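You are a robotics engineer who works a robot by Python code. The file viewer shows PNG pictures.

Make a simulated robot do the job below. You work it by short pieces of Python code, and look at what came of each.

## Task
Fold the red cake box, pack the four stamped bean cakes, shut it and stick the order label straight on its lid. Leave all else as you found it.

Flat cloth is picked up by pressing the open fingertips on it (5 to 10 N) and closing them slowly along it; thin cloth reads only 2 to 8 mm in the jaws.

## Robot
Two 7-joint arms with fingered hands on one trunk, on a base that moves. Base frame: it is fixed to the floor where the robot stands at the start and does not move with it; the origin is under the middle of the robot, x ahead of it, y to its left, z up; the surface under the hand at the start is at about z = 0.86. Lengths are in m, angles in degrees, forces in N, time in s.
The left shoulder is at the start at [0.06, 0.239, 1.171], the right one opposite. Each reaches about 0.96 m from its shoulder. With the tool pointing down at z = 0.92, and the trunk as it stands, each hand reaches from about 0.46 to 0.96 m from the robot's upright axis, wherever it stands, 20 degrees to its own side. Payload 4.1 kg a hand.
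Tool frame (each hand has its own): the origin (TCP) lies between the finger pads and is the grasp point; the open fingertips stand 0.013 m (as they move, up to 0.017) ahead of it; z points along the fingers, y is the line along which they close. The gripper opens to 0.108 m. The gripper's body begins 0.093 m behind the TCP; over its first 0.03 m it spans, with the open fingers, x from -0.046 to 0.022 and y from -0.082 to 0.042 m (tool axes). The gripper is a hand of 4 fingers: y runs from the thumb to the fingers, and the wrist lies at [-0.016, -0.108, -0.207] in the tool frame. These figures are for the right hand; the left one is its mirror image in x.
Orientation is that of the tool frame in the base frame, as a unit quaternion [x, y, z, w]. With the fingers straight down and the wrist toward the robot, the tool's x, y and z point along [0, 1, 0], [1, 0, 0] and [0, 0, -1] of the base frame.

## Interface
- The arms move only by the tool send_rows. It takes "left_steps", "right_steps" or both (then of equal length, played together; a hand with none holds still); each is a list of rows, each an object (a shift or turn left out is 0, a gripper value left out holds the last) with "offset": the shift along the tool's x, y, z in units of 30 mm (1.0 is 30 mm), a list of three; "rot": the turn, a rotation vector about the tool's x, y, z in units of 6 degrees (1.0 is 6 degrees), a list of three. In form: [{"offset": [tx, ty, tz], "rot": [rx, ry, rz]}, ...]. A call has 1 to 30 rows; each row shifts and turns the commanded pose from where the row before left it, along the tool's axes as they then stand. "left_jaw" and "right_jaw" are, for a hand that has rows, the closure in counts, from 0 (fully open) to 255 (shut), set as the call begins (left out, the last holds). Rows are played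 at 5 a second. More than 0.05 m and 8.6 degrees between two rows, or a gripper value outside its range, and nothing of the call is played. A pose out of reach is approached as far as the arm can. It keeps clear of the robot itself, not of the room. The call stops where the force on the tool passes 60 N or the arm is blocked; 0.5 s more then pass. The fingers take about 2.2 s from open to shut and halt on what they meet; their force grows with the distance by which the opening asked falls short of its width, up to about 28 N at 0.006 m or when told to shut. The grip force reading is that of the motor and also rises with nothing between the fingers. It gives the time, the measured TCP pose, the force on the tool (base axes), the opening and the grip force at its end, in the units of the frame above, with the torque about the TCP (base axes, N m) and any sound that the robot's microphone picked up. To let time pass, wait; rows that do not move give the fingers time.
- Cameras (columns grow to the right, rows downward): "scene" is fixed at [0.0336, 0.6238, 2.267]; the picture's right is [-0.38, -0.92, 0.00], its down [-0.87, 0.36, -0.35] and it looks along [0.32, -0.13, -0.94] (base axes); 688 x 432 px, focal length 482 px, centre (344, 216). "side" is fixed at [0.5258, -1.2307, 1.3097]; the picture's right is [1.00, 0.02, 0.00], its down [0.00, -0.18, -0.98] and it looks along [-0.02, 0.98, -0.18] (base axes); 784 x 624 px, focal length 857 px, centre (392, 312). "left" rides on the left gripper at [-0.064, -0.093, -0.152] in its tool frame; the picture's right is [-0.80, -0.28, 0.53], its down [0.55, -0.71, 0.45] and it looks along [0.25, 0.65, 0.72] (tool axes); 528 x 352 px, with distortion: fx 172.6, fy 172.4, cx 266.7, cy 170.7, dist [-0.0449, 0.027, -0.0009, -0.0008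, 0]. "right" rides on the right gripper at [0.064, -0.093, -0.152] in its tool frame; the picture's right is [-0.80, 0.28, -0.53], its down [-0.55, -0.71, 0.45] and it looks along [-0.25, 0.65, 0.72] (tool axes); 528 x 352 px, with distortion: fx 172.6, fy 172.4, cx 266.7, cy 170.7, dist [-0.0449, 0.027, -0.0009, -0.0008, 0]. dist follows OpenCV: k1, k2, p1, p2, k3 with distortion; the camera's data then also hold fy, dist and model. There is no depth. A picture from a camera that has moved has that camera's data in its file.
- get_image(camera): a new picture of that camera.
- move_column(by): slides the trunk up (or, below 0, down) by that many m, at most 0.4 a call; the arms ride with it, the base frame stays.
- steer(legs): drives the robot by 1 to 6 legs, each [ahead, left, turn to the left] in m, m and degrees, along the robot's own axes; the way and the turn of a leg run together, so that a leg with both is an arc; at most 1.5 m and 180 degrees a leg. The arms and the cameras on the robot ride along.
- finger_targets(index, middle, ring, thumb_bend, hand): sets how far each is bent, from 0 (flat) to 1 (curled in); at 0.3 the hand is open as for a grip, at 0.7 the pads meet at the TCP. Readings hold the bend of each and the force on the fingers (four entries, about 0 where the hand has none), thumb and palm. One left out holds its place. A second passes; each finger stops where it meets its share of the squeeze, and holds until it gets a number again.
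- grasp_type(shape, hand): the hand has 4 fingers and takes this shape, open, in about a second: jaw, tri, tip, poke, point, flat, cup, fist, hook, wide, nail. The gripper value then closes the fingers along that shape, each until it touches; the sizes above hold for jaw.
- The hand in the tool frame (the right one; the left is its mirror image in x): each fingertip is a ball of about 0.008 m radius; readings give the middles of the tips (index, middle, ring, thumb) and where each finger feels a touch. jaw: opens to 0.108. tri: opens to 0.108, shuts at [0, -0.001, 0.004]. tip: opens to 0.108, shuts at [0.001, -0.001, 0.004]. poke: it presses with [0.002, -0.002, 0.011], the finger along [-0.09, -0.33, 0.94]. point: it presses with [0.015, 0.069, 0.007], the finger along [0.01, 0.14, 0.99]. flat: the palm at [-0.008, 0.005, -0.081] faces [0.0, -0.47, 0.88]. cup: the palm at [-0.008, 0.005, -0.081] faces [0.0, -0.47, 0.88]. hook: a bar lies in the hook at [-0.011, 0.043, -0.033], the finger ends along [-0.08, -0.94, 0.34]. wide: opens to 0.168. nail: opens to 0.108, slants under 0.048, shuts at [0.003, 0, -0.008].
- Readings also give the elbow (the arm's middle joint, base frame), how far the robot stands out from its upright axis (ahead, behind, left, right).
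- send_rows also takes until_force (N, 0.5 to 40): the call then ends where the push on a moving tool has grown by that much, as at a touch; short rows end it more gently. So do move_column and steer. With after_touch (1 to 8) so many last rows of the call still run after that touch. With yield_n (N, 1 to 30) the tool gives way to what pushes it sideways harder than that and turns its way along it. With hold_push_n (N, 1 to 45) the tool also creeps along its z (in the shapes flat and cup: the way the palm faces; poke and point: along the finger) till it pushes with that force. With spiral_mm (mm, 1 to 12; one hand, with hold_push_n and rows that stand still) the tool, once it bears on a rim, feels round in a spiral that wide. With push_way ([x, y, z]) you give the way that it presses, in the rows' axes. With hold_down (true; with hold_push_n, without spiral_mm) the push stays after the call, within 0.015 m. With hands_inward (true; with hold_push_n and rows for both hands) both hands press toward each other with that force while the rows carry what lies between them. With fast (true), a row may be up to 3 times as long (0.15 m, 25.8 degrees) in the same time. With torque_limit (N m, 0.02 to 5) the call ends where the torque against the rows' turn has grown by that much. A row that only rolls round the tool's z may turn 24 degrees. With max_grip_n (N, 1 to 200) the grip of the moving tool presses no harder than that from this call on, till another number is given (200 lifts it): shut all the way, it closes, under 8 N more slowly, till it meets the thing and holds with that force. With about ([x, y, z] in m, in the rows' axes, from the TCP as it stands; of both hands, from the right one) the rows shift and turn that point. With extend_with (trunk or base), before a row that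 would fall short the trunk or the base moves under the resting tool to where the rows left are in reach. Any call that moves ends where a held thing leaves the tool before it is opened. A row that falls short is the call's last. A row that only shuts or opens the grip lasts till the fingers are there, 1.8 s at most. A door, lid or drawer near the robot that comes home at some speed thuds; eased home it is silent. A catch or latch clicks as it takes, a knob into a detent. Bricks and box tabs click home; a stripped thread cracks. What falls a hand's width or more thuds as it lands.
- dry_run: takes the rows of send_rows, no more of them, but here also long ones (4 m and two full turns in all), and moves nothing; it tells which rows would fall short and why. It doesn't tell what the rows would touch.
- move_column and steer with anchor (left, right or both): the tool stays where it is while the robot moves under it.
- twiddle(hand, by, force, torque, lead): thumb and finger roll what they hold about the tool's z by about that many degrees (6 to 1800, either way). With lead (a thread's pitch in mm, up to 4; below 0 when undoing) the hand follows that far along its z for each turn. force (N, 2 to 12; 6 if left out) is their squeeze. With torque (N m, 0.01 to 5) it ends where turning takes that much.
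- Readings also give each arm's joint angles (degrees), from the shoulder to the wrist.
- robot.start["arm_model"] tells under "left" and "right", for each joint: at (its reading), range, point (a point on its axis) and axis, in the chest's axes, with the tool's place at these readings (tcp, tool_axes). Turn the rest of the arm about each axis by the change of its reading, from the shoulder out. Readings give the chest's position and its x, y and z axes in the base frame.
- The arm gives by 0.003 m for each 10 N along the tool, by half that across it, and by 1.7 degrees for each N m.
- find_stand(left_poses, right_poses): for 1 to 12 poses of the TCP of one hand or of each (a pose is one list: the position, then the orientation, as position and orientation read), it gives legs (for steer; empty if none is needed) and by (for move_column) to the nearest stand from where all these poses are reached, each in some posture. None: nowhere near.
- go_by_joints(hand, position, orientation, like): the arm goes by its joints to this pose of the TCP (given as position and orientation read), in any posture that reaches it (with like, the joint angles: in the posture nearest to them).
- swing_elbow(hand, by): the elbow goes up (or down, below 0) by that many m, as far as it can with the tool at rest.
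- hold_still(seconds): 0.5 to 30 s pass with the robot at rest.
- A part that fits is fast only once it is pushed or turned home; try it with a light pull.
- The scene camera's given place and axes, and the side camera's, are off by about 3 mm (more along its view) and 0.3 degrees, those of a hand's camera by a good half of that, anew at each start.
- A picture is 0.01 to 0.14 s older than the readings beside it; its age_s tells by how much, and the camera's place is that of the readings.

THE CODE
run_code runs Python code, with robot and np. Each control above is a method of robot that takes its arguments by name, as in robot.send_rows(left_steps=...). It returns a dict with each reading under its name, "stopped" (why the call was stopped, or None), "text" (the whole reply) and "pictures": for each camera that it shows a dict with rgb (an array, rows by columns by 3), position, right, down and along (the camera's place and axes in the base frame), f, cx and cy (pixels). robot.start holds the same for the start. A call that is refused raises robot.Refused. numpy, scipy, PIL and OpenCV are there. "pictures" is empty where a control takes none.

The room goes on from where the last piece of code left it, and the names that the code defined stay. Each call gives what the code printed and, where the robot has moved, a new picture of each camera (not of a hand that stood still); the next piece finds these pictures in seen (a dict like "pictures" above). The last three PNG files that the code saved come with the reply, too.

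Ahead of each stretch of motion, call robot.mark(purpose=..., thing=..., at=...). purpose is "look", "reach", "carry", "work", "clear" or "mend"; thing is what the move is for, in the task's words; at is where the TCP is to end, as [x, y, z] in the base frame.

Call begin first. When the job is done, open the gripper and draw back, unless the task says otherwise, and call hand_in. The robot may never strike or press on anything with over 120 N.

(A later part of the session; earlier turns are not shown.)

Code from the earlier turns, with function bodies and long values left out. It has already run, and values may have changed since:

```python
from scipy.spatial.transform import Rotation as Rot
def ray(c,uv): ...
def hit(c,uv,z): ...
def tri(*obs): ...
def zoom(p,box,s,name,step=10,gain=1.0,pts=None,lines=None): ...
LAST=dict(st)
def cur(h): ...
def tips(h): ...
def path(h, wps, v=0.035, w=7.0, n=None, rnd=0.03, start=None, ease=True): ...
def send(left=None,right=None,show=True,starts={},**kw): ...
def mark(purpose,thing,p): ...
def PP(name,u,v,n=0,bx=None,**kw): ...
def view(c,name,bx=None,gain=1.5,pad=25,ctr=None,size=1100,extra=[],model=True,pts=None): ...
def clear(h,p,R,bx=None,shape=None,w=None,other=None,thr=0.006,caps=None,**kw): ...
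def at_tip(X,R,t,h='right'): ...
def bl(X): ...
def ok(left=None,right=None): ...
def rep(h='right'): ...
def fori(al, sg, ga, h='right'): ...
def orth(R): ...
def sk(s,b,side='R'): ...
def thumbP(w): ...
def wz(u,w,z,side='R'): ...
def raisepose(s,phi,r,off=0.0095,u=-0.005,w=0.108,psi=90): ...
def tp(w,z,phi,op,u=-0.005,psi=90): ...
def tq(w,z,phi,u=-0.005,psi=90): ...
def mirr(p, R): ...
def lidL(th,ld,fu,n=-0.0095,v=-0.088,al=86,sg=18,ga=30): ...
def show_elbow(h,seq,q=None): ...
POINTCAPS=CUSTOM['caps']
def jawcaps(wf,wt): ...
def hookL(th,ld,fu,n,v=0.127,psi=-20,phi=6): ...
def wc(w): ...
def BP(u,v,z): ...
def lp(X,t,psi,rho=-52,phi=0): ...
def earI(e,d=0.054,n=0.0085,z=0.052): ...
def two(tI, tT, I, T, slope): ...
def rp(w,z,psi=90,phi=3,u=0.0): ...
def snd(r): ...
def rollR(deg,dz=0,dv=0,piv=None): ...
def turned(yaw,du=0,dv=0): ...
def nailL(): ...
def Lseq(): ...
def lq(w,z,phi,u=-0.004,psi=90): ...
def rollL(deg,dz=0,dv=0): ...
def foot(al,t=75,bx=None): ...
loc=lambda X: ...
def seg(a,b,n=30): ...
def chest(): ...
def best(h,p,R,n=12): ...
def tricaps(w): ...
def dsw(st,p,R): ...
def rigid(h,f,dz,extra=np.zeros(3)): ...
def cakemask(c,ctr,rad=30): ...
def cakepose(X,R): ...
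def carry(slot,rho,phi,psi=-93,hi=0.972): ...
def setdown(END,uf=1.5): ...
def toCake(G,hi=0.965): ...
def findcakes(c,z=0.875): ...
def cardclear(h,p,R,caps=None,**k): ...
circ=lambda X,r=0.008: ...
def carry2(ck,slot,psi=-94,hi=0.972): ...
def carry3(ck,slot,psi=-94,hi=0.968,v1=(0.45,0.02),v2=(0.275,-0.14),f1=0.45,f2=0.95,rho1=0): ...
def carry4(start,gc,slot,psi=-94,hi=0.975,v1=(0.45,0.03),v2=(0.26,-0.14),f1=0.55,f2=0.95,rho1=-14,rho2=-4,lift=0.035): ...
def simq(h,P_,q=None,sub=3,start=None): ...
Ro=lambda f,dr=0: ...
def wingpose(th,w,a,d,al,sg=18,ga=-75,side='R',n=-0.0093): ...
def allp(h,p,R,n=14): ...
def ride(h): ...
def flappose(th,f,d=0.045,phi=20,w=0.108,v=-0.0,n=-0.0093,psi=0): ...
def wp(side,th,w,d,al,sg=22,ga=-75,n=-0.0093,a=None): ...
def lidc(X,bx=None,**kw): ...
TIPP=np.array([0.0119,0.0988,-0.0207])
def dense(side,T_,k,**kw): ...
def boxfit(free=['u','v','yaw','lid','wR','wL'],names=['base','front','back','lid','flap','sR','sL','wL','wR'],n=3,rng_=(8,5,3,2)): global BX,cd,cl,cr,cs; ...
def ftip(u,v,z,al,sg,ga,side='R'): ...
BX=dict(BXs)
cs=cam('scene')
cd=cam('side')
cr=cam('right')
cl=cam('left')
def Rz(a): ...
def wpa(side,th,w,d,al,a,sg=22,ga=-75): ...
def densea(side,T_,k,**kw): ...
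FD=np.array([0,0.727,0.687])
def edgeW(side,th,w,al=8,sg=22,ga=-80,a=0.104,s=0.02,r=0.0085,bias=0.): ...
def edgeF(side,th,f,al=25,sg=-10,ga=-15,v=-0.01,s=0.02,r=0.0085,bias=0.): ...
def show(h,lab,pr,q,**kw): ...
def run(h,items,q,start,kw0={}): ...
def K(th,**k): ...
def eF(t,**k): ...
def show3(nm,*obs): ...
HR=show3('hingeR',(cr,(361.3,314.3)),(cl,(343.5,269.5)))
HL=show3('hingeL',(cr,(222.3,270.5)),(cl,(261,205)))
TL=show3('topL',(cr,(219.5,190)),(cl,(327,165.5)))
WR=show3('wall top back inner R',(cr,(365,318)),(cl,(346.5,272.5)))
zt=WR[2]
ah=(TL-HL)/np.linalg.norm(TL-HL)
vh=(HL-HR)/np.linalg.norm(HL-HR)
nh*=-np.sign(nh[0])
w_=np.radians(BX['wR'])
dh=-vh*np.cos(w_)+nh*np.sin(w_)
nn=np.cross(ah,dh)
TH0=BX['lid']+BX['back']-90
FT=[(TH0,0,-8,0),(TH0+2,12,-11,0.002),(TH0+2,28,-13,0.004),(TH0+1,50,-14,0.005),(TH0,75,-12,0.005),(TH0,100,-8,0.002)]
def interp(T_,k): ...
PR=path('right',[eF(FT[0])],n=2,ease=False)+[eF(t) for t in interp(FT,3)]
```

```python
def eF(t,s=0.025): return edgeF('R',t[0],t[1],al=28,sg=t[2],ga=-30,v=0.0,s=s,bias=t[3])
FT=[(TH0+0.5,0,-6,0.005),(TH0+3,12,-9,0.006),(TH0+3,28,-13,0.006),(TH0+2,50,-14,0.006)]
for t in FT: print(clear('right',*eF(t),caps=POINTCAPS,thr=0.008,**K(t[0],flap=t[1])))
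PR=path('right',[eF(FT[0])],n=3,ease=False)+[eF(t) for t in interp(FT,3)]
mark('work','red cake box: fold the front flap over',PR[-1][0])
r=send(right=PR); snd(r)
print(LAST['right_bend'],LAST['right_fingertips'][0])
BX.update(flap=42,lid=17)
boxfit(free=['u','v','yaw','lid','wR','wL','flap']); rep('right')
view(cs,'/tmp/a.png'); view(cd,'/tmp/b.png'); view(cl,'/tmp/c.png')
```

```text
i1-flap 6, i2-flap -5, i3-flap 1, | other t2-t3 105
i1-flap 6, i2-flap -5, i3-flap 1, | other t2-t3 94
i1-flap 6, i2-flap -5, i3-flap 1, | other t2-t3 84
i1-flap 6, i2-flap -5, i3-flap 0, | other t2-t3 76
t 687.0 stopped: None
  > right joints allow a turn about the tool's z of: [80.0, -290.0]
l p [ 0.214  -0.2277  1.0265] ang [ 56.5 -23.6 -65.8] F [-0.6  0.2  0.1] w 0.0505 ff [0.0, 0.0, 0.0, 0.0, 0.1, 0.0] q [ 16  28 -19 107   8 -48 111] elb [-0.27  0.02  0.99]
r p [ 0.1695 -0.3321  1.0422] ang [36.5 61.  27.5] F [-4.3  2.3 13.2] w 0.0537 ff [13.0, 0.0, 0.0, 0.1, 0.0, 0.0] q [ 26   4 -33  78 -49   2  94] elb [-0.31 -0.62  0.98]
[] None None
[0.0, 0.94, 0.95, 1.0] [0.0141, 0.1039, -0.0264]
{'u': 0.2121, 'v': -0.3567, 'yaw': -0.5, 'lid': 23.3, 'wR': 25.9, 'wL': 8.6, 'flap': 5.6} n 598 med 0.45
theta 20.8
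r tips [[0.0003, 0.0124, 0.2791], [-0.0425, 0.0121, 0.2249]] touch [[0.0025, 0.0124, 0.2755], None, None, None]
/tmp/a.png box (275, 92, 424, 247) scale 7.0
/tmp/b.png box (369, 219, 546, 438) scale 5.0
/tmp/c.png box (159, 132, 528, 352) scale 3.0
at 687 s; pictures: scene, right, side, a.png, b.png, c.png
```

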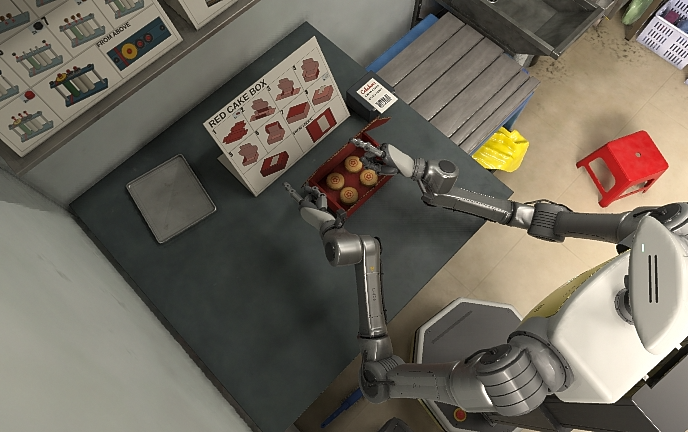

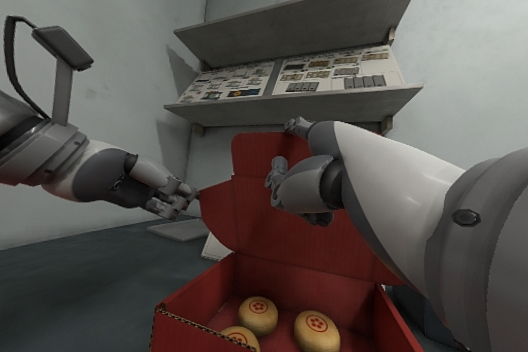

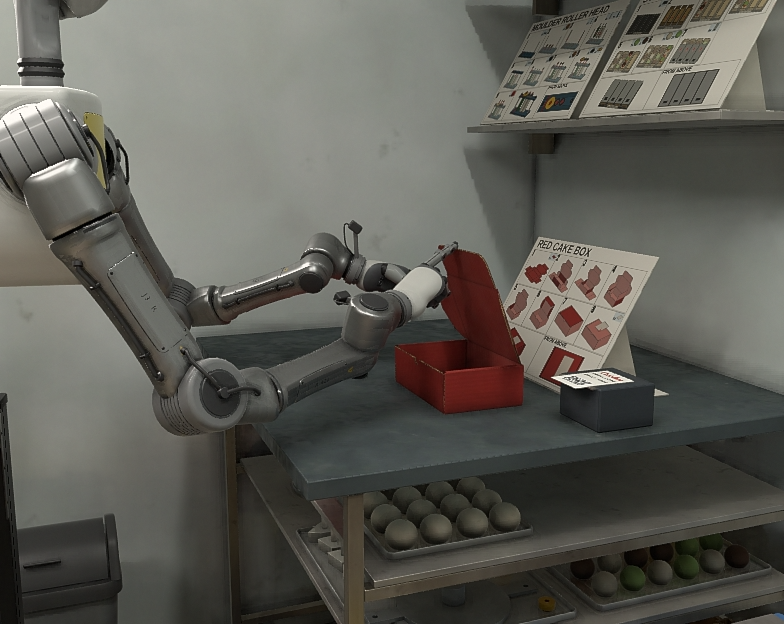

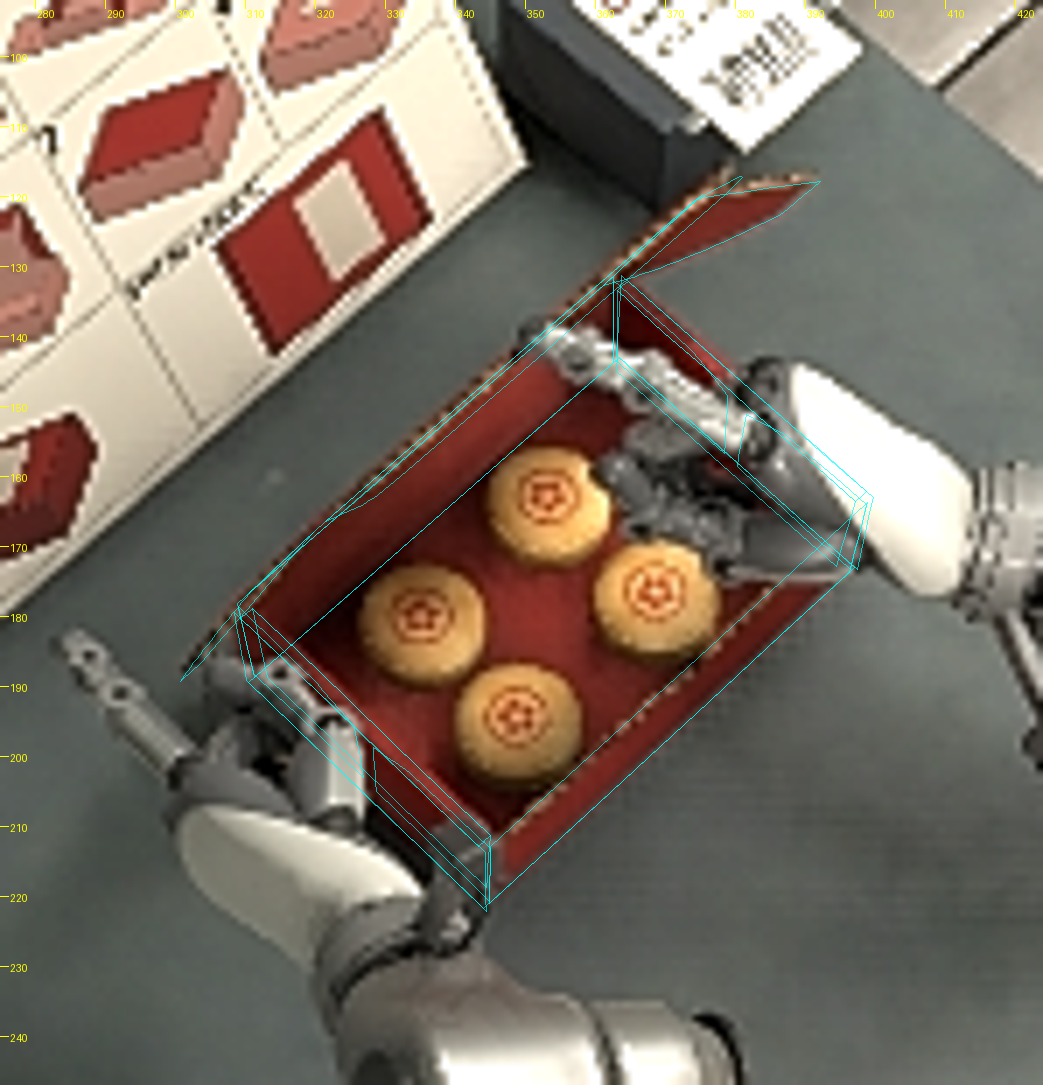

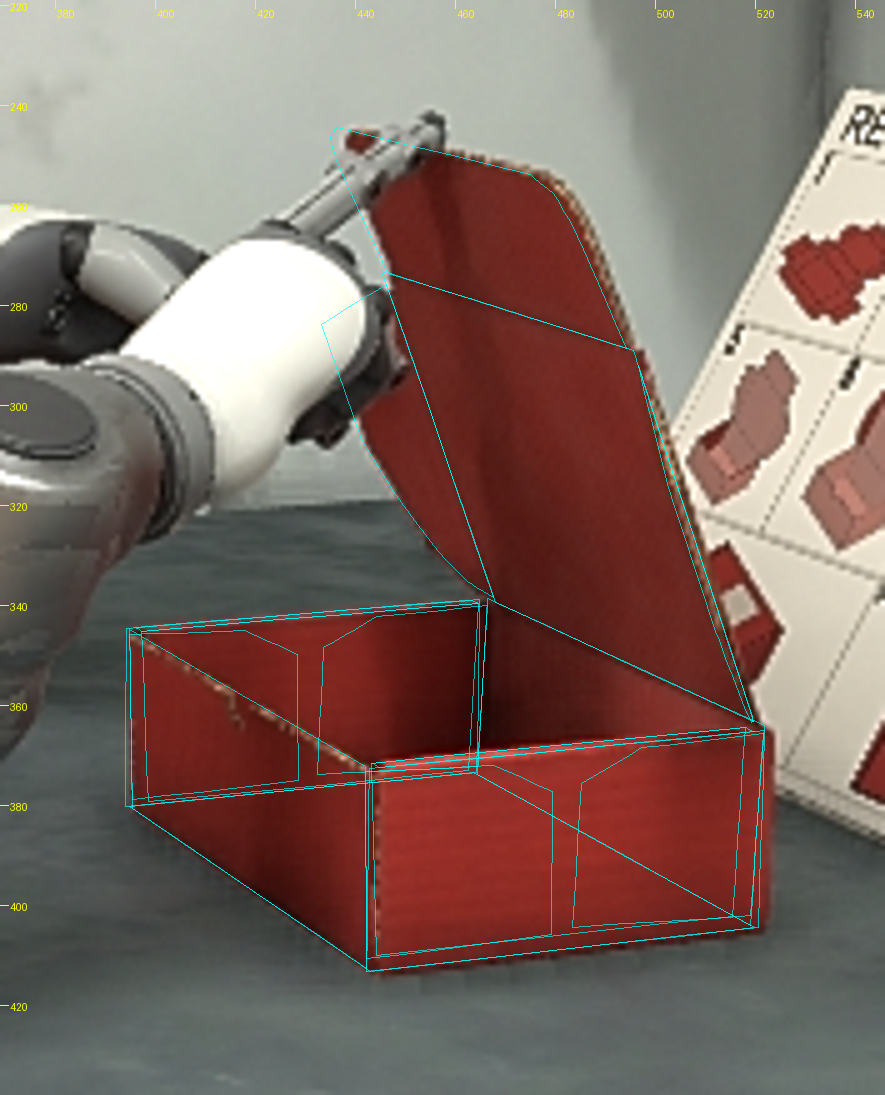

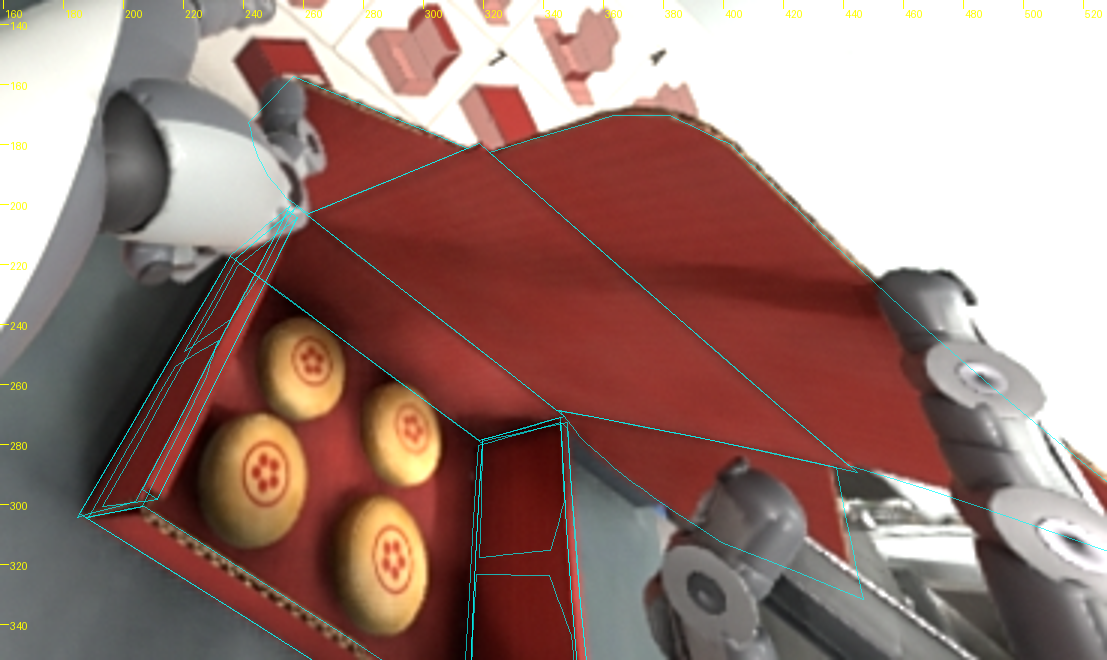

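```python
p_,R_=cur('right'); print(p_-PR[-1][0], np.degrees(Rot.from_matrix(R_@PR[-1][1].T).as_rotvec()))
print('finger dir',R_@FD,'cmd',PR[-1][1]@FD)
print('tip cmd',bl(PR[-1][0]+PR[-1][1]@TIPP),'tip nominal',bl(p_+R_@TIPP),'tip',bl(tips('right')[0]),'edge',bl(PP('flap',0.368,0)))
print(LAST['right_wrist_torque'],LAST['right_touch'])
```

```text
[-0.0039  0.0037  0.0095] [-0.4682 -2.0097 -0.0478]
finger dir [0.8497 0.4545 0.2682] cmd [0.8582 0.4532 0.242 ]
tip cmd [0.0086 0.0107 0.2605] tip nominal [0.0015 0.015  0.2717] tip [0.0003 0.0124 0.2791] edge [-0.0033 -0.      0.2746]
[0.03, -1.02, 0.06] [[0.0112, 0.1025, -0.0236], None, None, None]
at 687 s; pictures: none, as the robot has not moved
```

```python
p_,R_=cur('right'); tip_=p_+R_@TIPP
Rn=orth(fori(28,-6,-30))
PR=path('right',[(tip_+[0.004,0,-0.016]-Rn@TIPP,Rn)],n=6)
print(ok(right=PR))
r=send(right=PR); snd(r)
print(LAST['right_bend'],LAST['right_fingertips'][0], cur('right')[0]-PR[-1][0])
BX.update(flap=45,lid=19)
boxfit(free=['u','v','yaw','lid','wR','wL','flap']); rep('right')
view(cs,'/tmp/a.png'); view(cd,'/tmp/b.png'); view(cl,'/tmp/c.png')
```

```text
True
t 688.7 stopped: None
  > right joints allow a turn about the tool's z of: [130.0, -310.0]
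l p [ 0.2155 -0.2283  1.0254] ang [ 56.1 -23.2 -65.6] F [-0.9 -0.5 -0.5] w 0.0505 ff [0.0, 0.0, 0.0, 0.0, 0.0, 0.0] q [ 16  28 -19 107   8 -48 111] elb [-0.27  0.02  0.99]
r p [ 0.1643 -0.3369  1.0275] ang [29.9 48.6 31. ] F [ 0.2 -0.3  0.3] w 0.0494 ff [0.0, 0.0, 0.0, 0.0, 0.1, 0.0] q [ 36  19 -53  86 -35 -17 106] elb [-0.26 -0.71  1.02]
[] None None
[0.04, 0.94, 0.95, 1.0] [0.0107, 0.0986, -0.0211] [ 0.0045 -0.0001 -0.0064]
{'u': 0.2149, 'v': -0.3558, 'yaw': -1.0, 'lid': 9.7, 'wR': 24.0, 'wL': 9.6, 'flap': 74.4} n 462 med 0.46
theta 7.2
r tips [[0.01, 0.0124, 0.2467], [-0.0422, 0.0083, 0.2099]] touch []
/tmp/a.png box (271, 84, 423, 246) scale 7.0
/tmp/b.png box (370, 240, 547, 437) scale 5.5
/tmp/c.png box (159, 117, 504, 352) scale 3.0
at 689 s; pictures: scene, right, side, a.png, b.png, c.png
```

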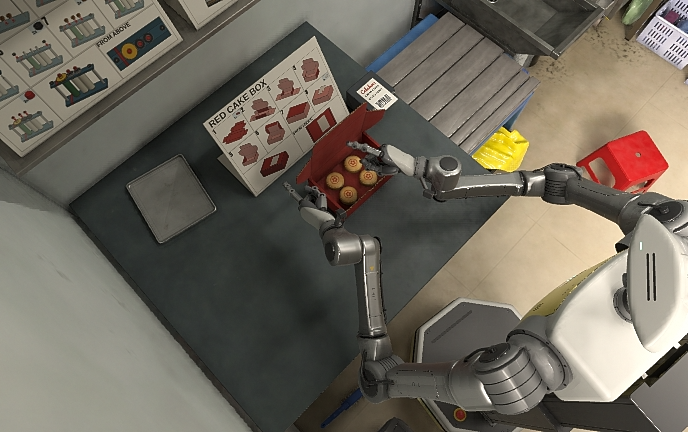

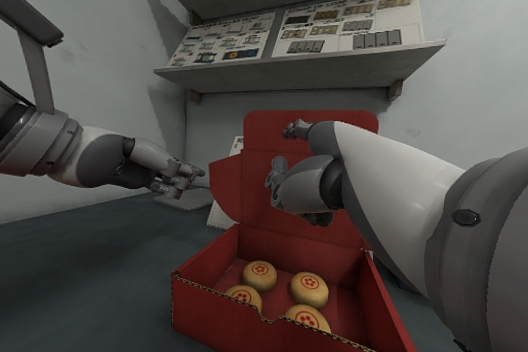

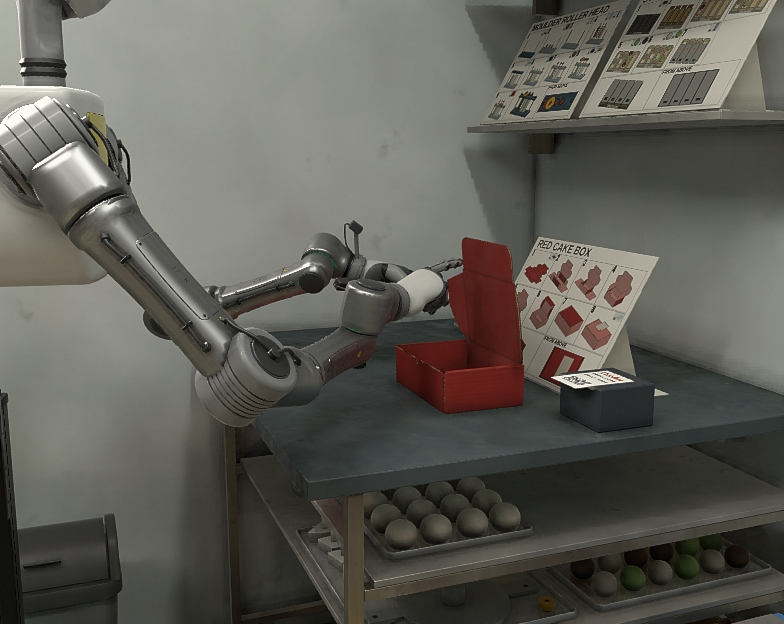

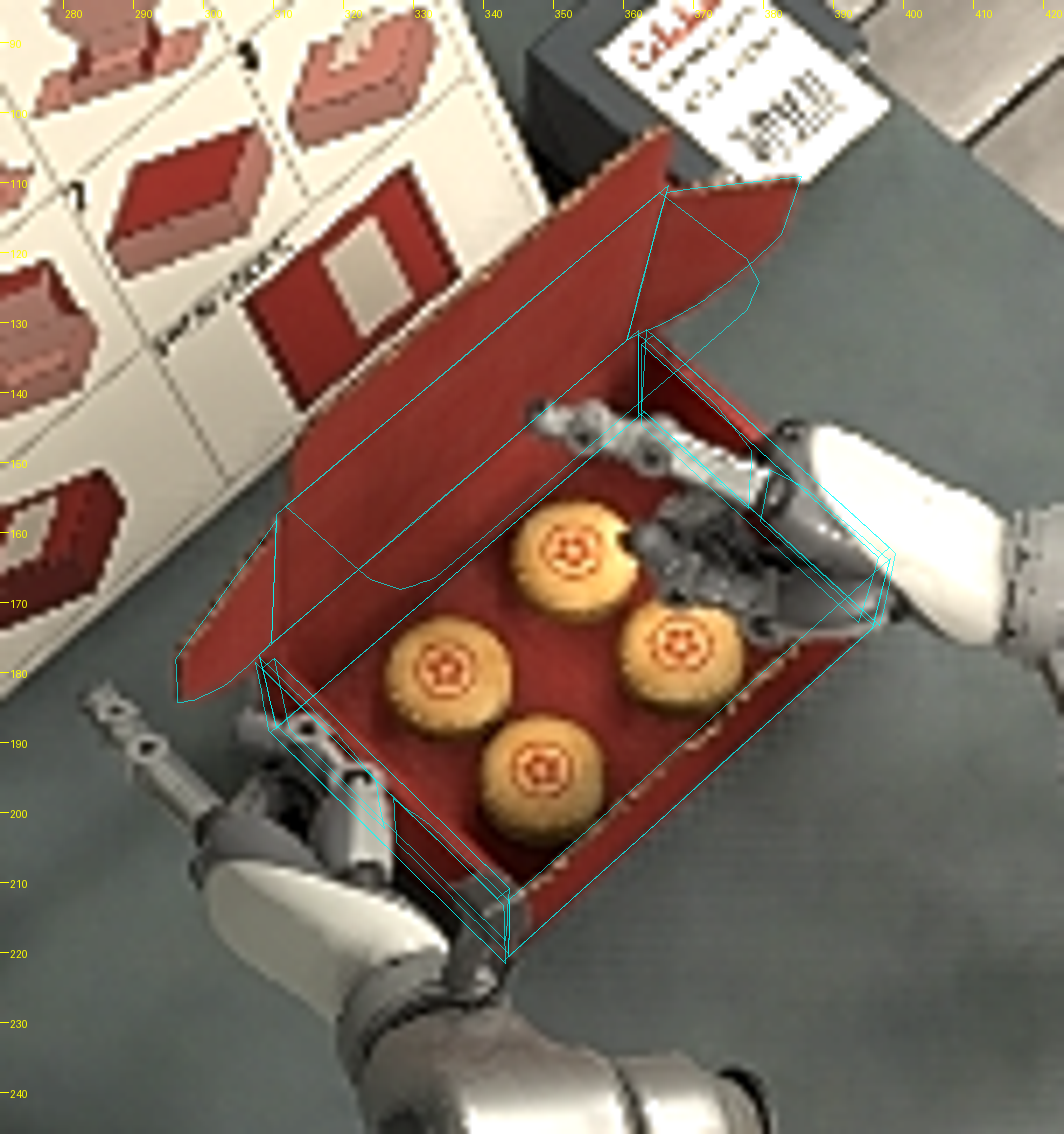

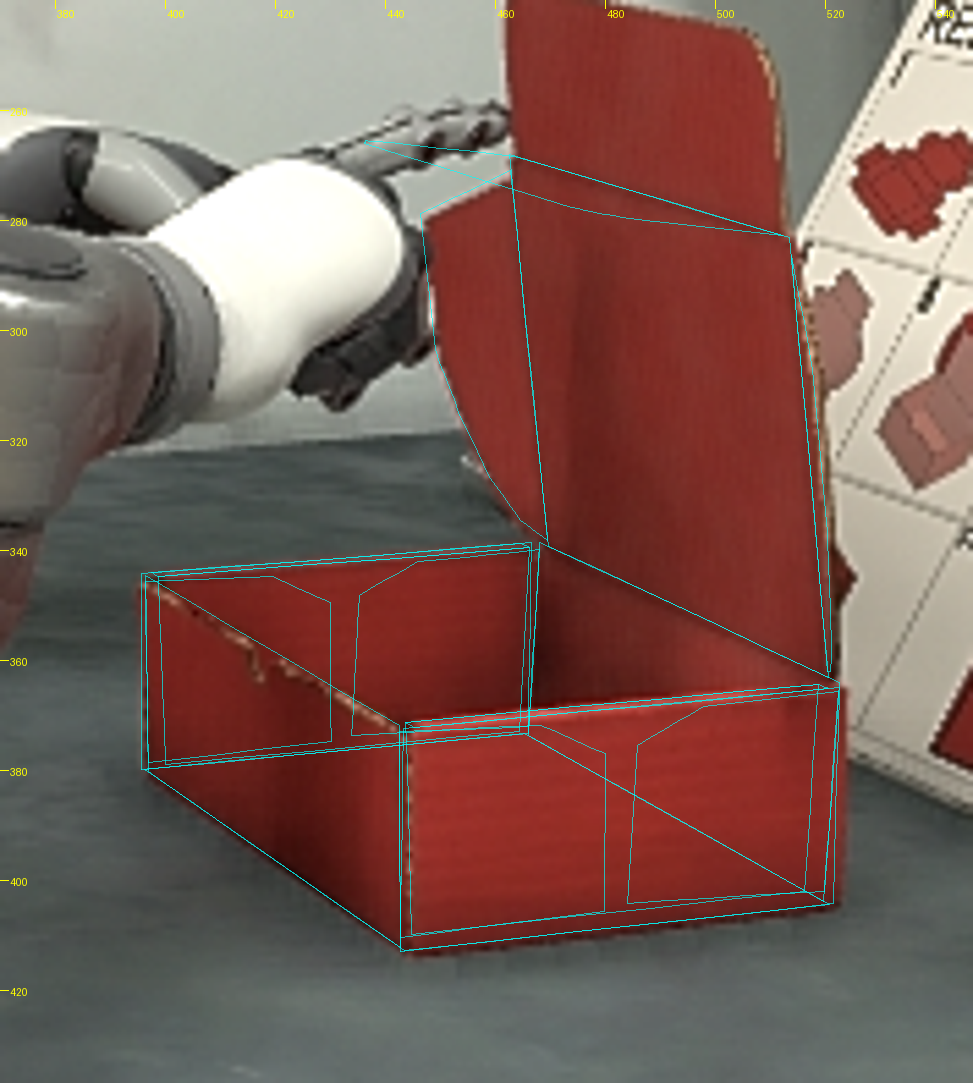

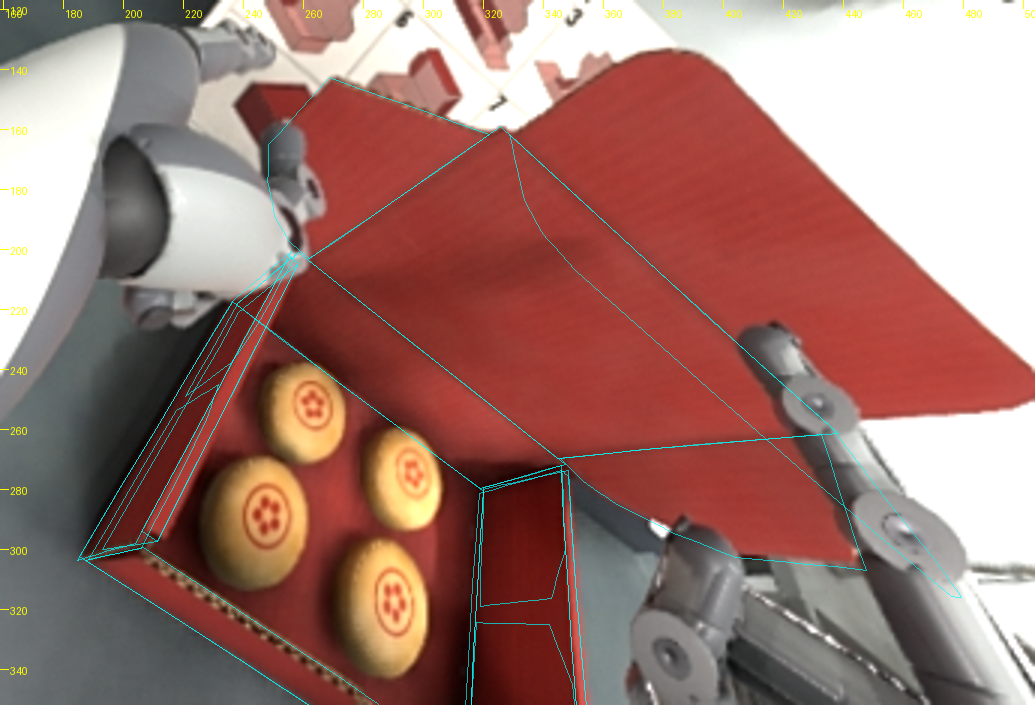

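```python
BX.update(flap=0,lid=10)
boxfit(free=['u','v','yaw','lid','wR','wL','flap'])
TH0=BX['lid']+BX['back']-90; F0=BX['flap']
def eF2(th,f,sg,s,bias): return edgeF('R',th,f,al=24,sg=sg,ga=-25,v=0.0,s=s,bias=bias)
def fF(th,f,sg,d,bias):
    X=PP('flap',0.30+d,0.012,-0.0093+bias,lid=th+90-BX['back'],flap=f); return at_tip(X,orth(fori(24,sg,-25)),TIPP)
FT=[(TH0,0,13,0.03,0.001),(14,1,13,0.03,0.003),(19,4,13,0.03,0.006),(20,18,12,0.029,0.008),(20,36,11,0.028,0.008),(20,55,9,0.026,0.008)]
up1=ftip(0.018,0.012,0.302,26,4,-28); up2=eF2(TH0,0,13,0.03,-0.010)
PA=path('right',[up1,up2],v=0.022,rnd=0.02)
for x in PA: print(bl(x[0]+x[1]@TIPP),clear('right',*x,caps=POINTCAPS,thr=0.012))
it=[(str(np.round(t[:2])),eF2(*t),K(t[0],flap=t[1])) for t in FT]+[('face %d'%f,fF(20,f,8,0.045,0.007),K(20,flap=f)) for f in (75,97)]
q=run('right',it,simq('right',PA)[-1][0],PA[-1])
for lab,x,kw in it: print(lab,bl(x[0]+x[1]@TIPP),clear('right',*x,caps=POINTCAPS,thr=0.02,**kw))
```

```text
{'u': 0.2149, 'v': -0.3562, 'yaw': -0.9, 'lid': 9.1, 'wR': 25.0, 'wL': 10.5, 'flap': 7.3} n 586 med 0.48
theta 6.6
[0.0112 0.0137 0.2564] | other t2-t3 80
[0.0139 0.0131 0.2746] | other t2-t3 91
[0.0177 0.0124 0.2918] | other t2-t3 104
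[0.0304 0.0121 0.3009] i3-flap 11, | other t2-t3 113
[0.0523 0.0121 0.3019] i2-flap 9, i3-flap 7, | other t2-t3 119
[0.0754 0.012  0.3015] i2-flap 11, | other t2-t3 127
[0.0869 0.0119 0.3013] m1-flap 5, m2-flap 6, r1-flap 9, r2-flap 10, | other t2-t3 132
[7. 0.] minmargin 53  [ 65  30 -74  89   7 -38  99] elb [-0.15 -0.75  1.19] arm: table 229 box 171(flap)  | i2-flap -1, 
[14  1] minmargin 49  [ 62  31 -74  95   4 -41 100] elb [-0.16 -0.76  1.18] arm: table 222 box 171(flap)  | i1-flap 4, i2-flap -3, 
[19  4] minmargin 45  [ 60  32 -74  99   1 -44 101] elb [-0.17 -0.77  1.17] arm: table 212 box 171(flap)  | i1-flap 3, i2-flap -6, 
[20 18] minmargin 43  [ 57  32 -74 101  -3 -45 102] elb [-0.18 -0.77  1.15] arm: table 195 box 172(flap)  | i1-flap 3, i2-flap -7, i3-flap 1, 
[20 36] minmargin 42  [ 54  31 -74 102  -8 -45 103] elb [-0.19 -0.77  1.13] arm: table 175 box 174(flap)  | i2-flap -7, i3-flap -2, 
[20 55] minmargin 44  [ 49  30 -73 100 -14 -43 104] elb [-0.21 -0.77  1.11] arm: table 145 box 176(flap)  | i2-flap -7, i3-flap -5, 
face 75 minmargin 46  [ 47  29 -72  98 -19 -41 106] elb [-0.22 -0.76  1.09] arm: table 123 box 177(flap)  | i2-flap -3, i3-flap -6, 
face 97 minmargin 49  [ 45  28 -72  95 -21 -38 106] elb [-0.22 -0.76  1.08] arm: table 106 box 169(sR)  | i2-flap 2, i3-flap -6, 
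[7. 0.] [0.0842 0.0119 0.2906] i1-flap 5, i2-flap -1, i3-flap 7, m1-flap 16, m2-flap 17, r1-flap 18, r2-flap 19, | other t2-t3 124
[14  1] [0.0551 0.0119 0.2835] i1-flap 4, i2-flap -3, i3-flap 6, | other t2-t3 111
[19  4] [0.0329 0.0119 0.274 ] i1-flap 3, i2-flap -6, i3-flap 4, | other t2-t3 103
[20 18] [0.0137 0.0115 0.2631] i1-flap 3, i2-flap -7, i3-flap 1, | other t2-t3 97
[20 36] [-0.0018  0.0112  0.2484] i1-flap 4, i2-flap -7, i3-flap -2, | other t2-t3 93
[20 55] [-0.0131  0.0104  0.2294] i1-flap 6, i2-flap -7, i3-flap -5, | other t3-t3 87
face 75 [-0.0162  0.012   0.2128] i1-flap 10, i2-flap -3, i3-flap -6, | other t3-t3 81
face 97 [-0.0124  0.012   0.1961] i1-flap 18, i2-flap 2, i3-flap -6, | other t3-t3 79
at 689 s; pictures: none, as the robot has not moved
```

```python
FT=[(TH0,F0,13,0.03,0.001),(13,8,13,0.03,0.003),(18,11,13,0.03,0.006),(20,22,12,0.029,0.008),(20,38,11,0.028,0.008),(20,55,9,0.026,0.008)]
up2=eF2(TH0,F0,13,0.028,-0.008)
PA=path('right',[up1,up2],v=0.022,rnd=0.02)
PB=[eF2(*FT[0])]*2+[eF2(*t) for t in interp(FT,2)]
print(clear('right',*PA[-1],caps=POINTCAPS,thr=0.012),ok(right=PA+PB))
mark('mend','red cake box: fold the front flap over',PB[-1][0])
r=send(right=PA,show=False); print(r['stopped'],cur('right')[0]-PA[-1][0])
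r=send(right=PB); snd(r)
print(LAST['right_bend'],LAST['right_fingertips'][0])
BX.update(flap=50,lid=22)
boxfit(free=['u','v','yaw','lid','wR','wL','flap']); rep('right')
view(cs,'/tmp/a.png'); view(cd,'/tmp/b.png'); view(cl,'/tmp/c.png')
```

```text
i2-flap 8, | other t2-t3 127 True
None [-0.0023 -0.0015 -0.0003]
t 693.5 stopped: None
  > right joints allow a turn about the tool's z of: [120.0, -330.0]
l p [ 0.2148 -0.2297  1.026 ] ang [ 56.5 -23.6 -65.8] F [-0.4  0.2 -0.3] w 0.0549 ff [0.0, 0.0, 0.0, 0.1, 0.1, 0.0] q [ 16  28 -19 107   8 -48 111] elb [-0.27  0.02  0.99]
r p [ 0.1274 -0.3499  1.0244] ang [19.4 34.9 24. ] F [-3.5  0.   7.3] w 0.0482 ff [8.8, 0.1, 0.0, 0.0, 0.0, 0.0] q [ 50  31 -74 101 -17 -43 106] elb [-0.21 -0.77  1.11]
[] None None
[0.05, 0.94, 0.95, 1.0] [0.0103, 0.098, -0.0202]
{'u': 0.2176, 'v': -0.3555, 'yaw': -2.5, 'lid': 24.4, 'wR': 28.5, 'wL': 22.9, 'flap': 49.3} n 550 med 0.45
theta 21.9
r tips [[-0.019, 0.0086, 0.2333], [-0.0759, 0.0003, 0.2063]] touch [[-0.0581, -0.011, 0.2375], None, None, None]
/tmp/a.png box (278, 94, 423, 245) scale 7.5
/tmp/b.png box (372, 240, 547, 437) scale 5.5
/tmp/c.png box (160, 142, 528, 352) scale 3.0
at 694 s; pictures: scene, right, left, side, a.png, b.png, c.png
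```

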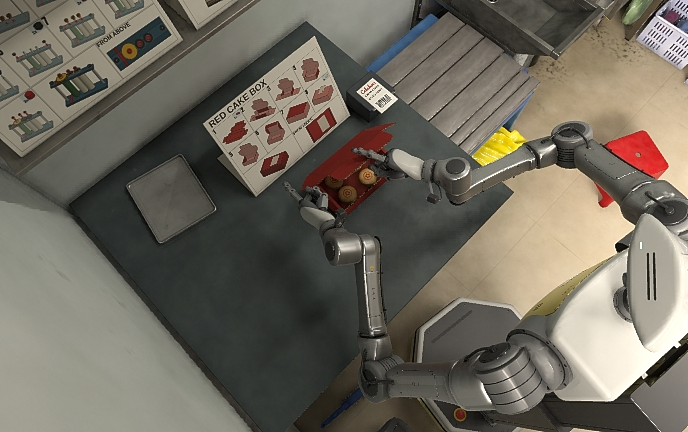

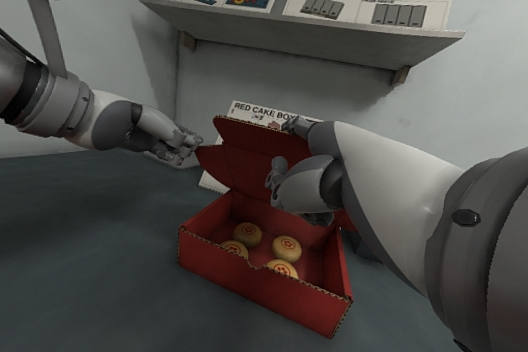

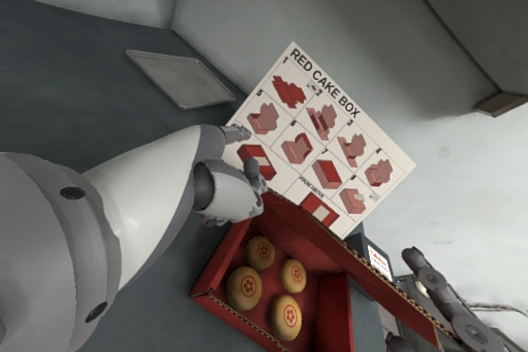

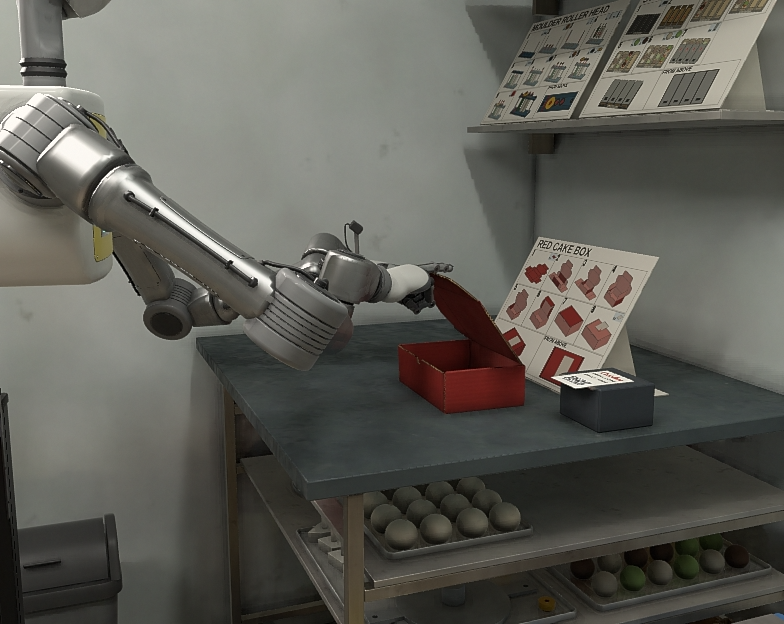

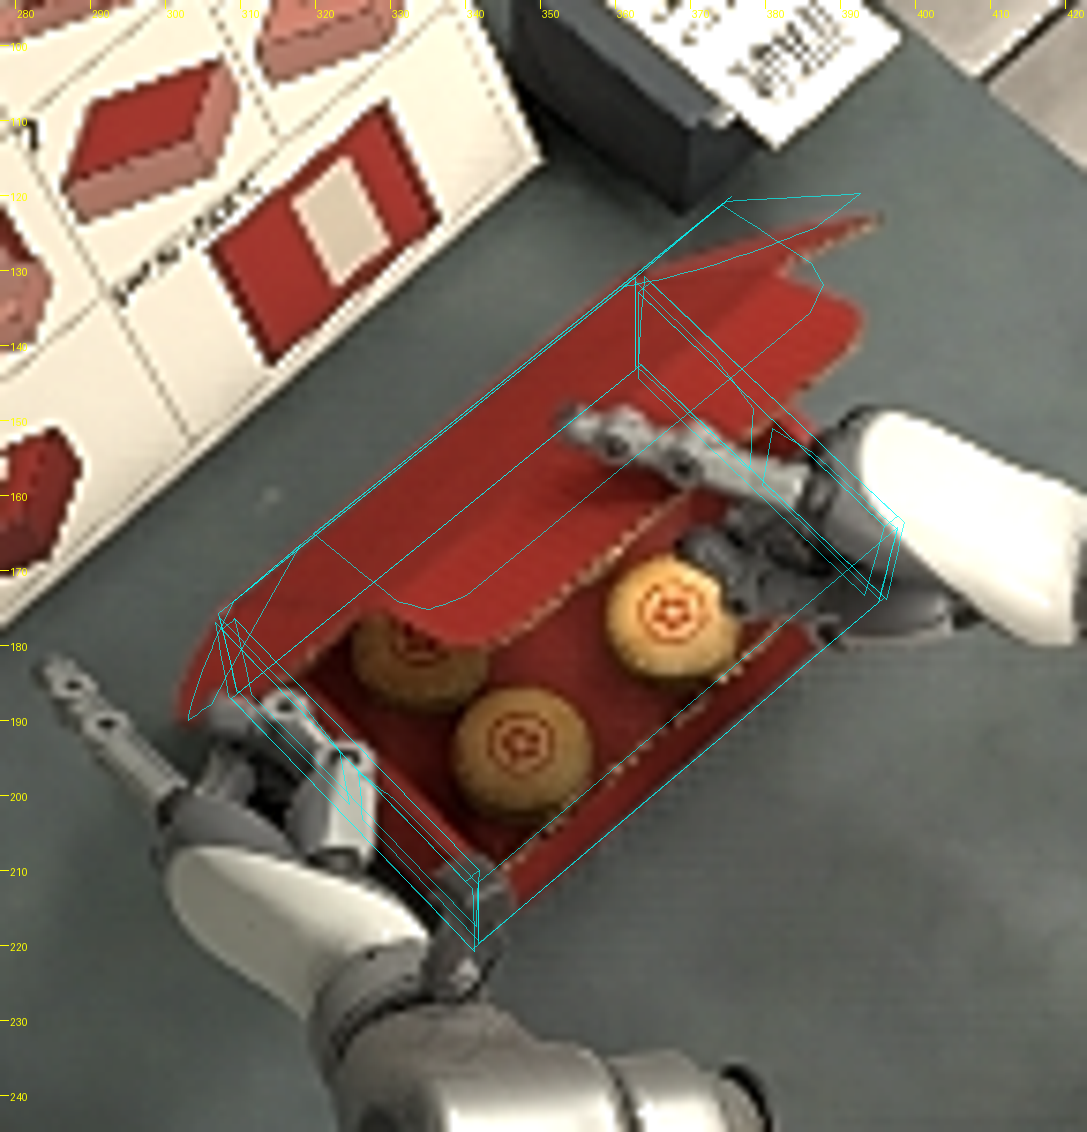

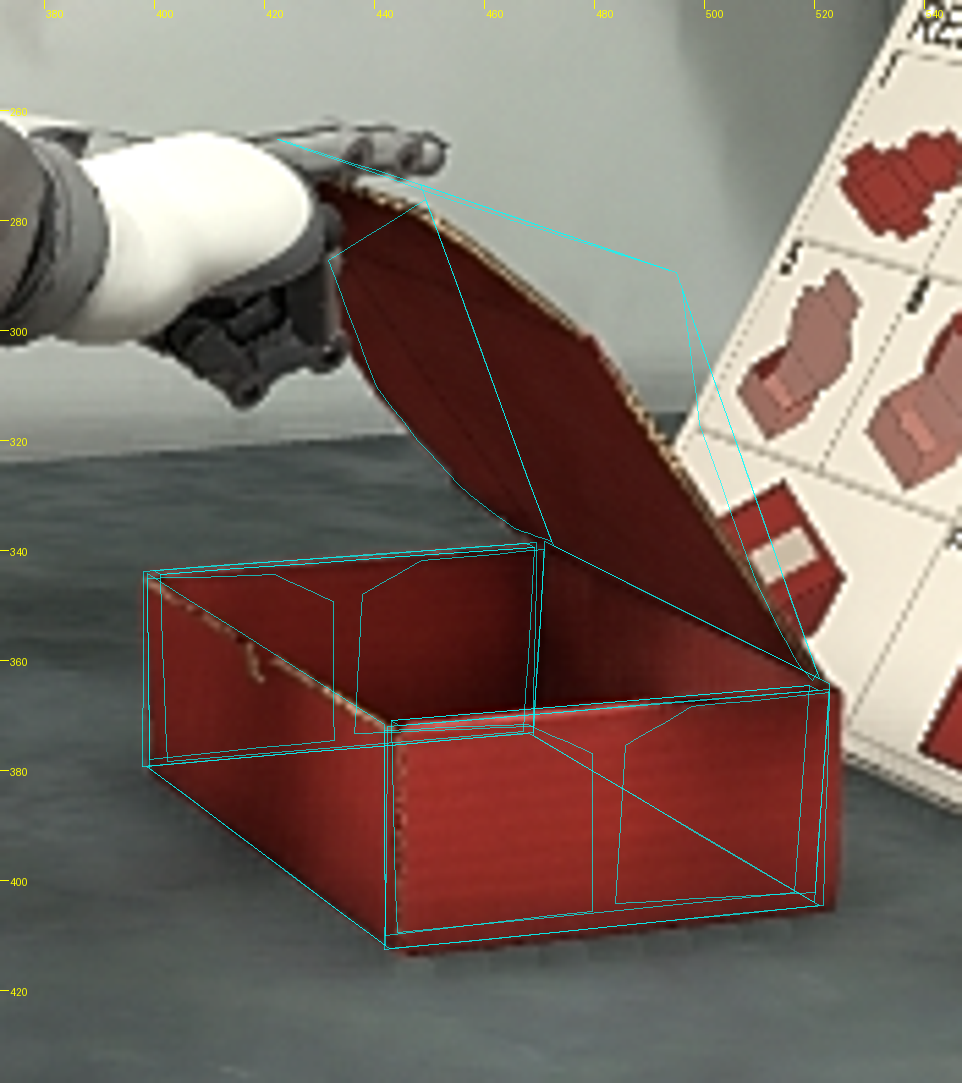

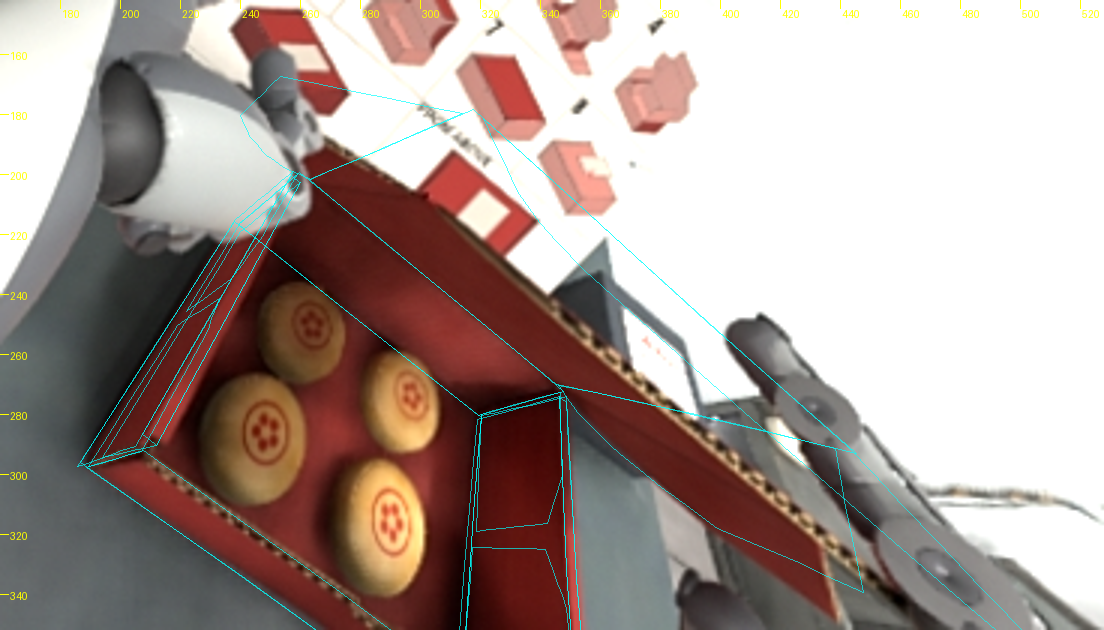

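```python
BX.update(flap=20,lid=38,wL=5,wR=12)
boxfit(free=['u','v','yaw','lid','wR','wL','flap'],n=4); rep('right'); rep('left')
print(LAST['left_fingertips'],LAST['left_bend'])
print(clear('left',*cur('left'),caps=POINTCAPS,thr=0.02)); print(clear('right',*cur('right'),caps=POINTCAPS,thr=0.02))
print('edge',bl(PP('flap',0.368,0)),'crease',bl(PP('flap',0.30,0)))
view(cs,'/tmp/a.png'); view(cd,'/tmp/b.png'); view(cr,'/tmp/c.png',gain=2.2)
```

```text
{'u': 0.2177, 'v': -0.3559, 'yaw': -2.5, 'lid': 39.5, 'wR': 13.2, 'wL': 5.8, 'flap': 13.7} n 602 med 0.57
theta 37.0
r tips [[-0.0192, 0.009, 0.2333], [-0.0761, 0.0007, 0.2063]] touch [[-0.0583, -0.0106, 0.2375], None, None, None]
l tips [[0.0638, 0.1994, 0.1663], [0.0018, 0.1678, 0.182]] touch []
[[-0.0117, 0.1004, -0.0205], [0.0103, -0.013, -0.0536], [0.0273, -0.0153, -0.0582], [-0.0109, 0.0303, -0.0337]] [0.03, 0.95, 0.95, 0.95]
m1-wL -5, m2-wL -4, m3-wL 17, r1-wL 16, r2-wL 17, t2-wL 0, t3-wL -1, | other t1-i3 129
i1-flap -4, i2-flap -3, i3-flap 11, m1-flap 13, palm-flap 12, r1-flap 15, | other t3-t3 86
edge [-0.0625 -0.      0.2365] crease [-0.0099 -0.      0.1934]
/tmp/a.png box (276, 98, 423, 245) scale 7.5
/tmp/b.png box (373, 239, 548, 437) scale 5.5
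/tmp/c.png box (152, 92, 429, 352) scale 4.0
at 694 s; pictures: a.png, b.png, c.png
```

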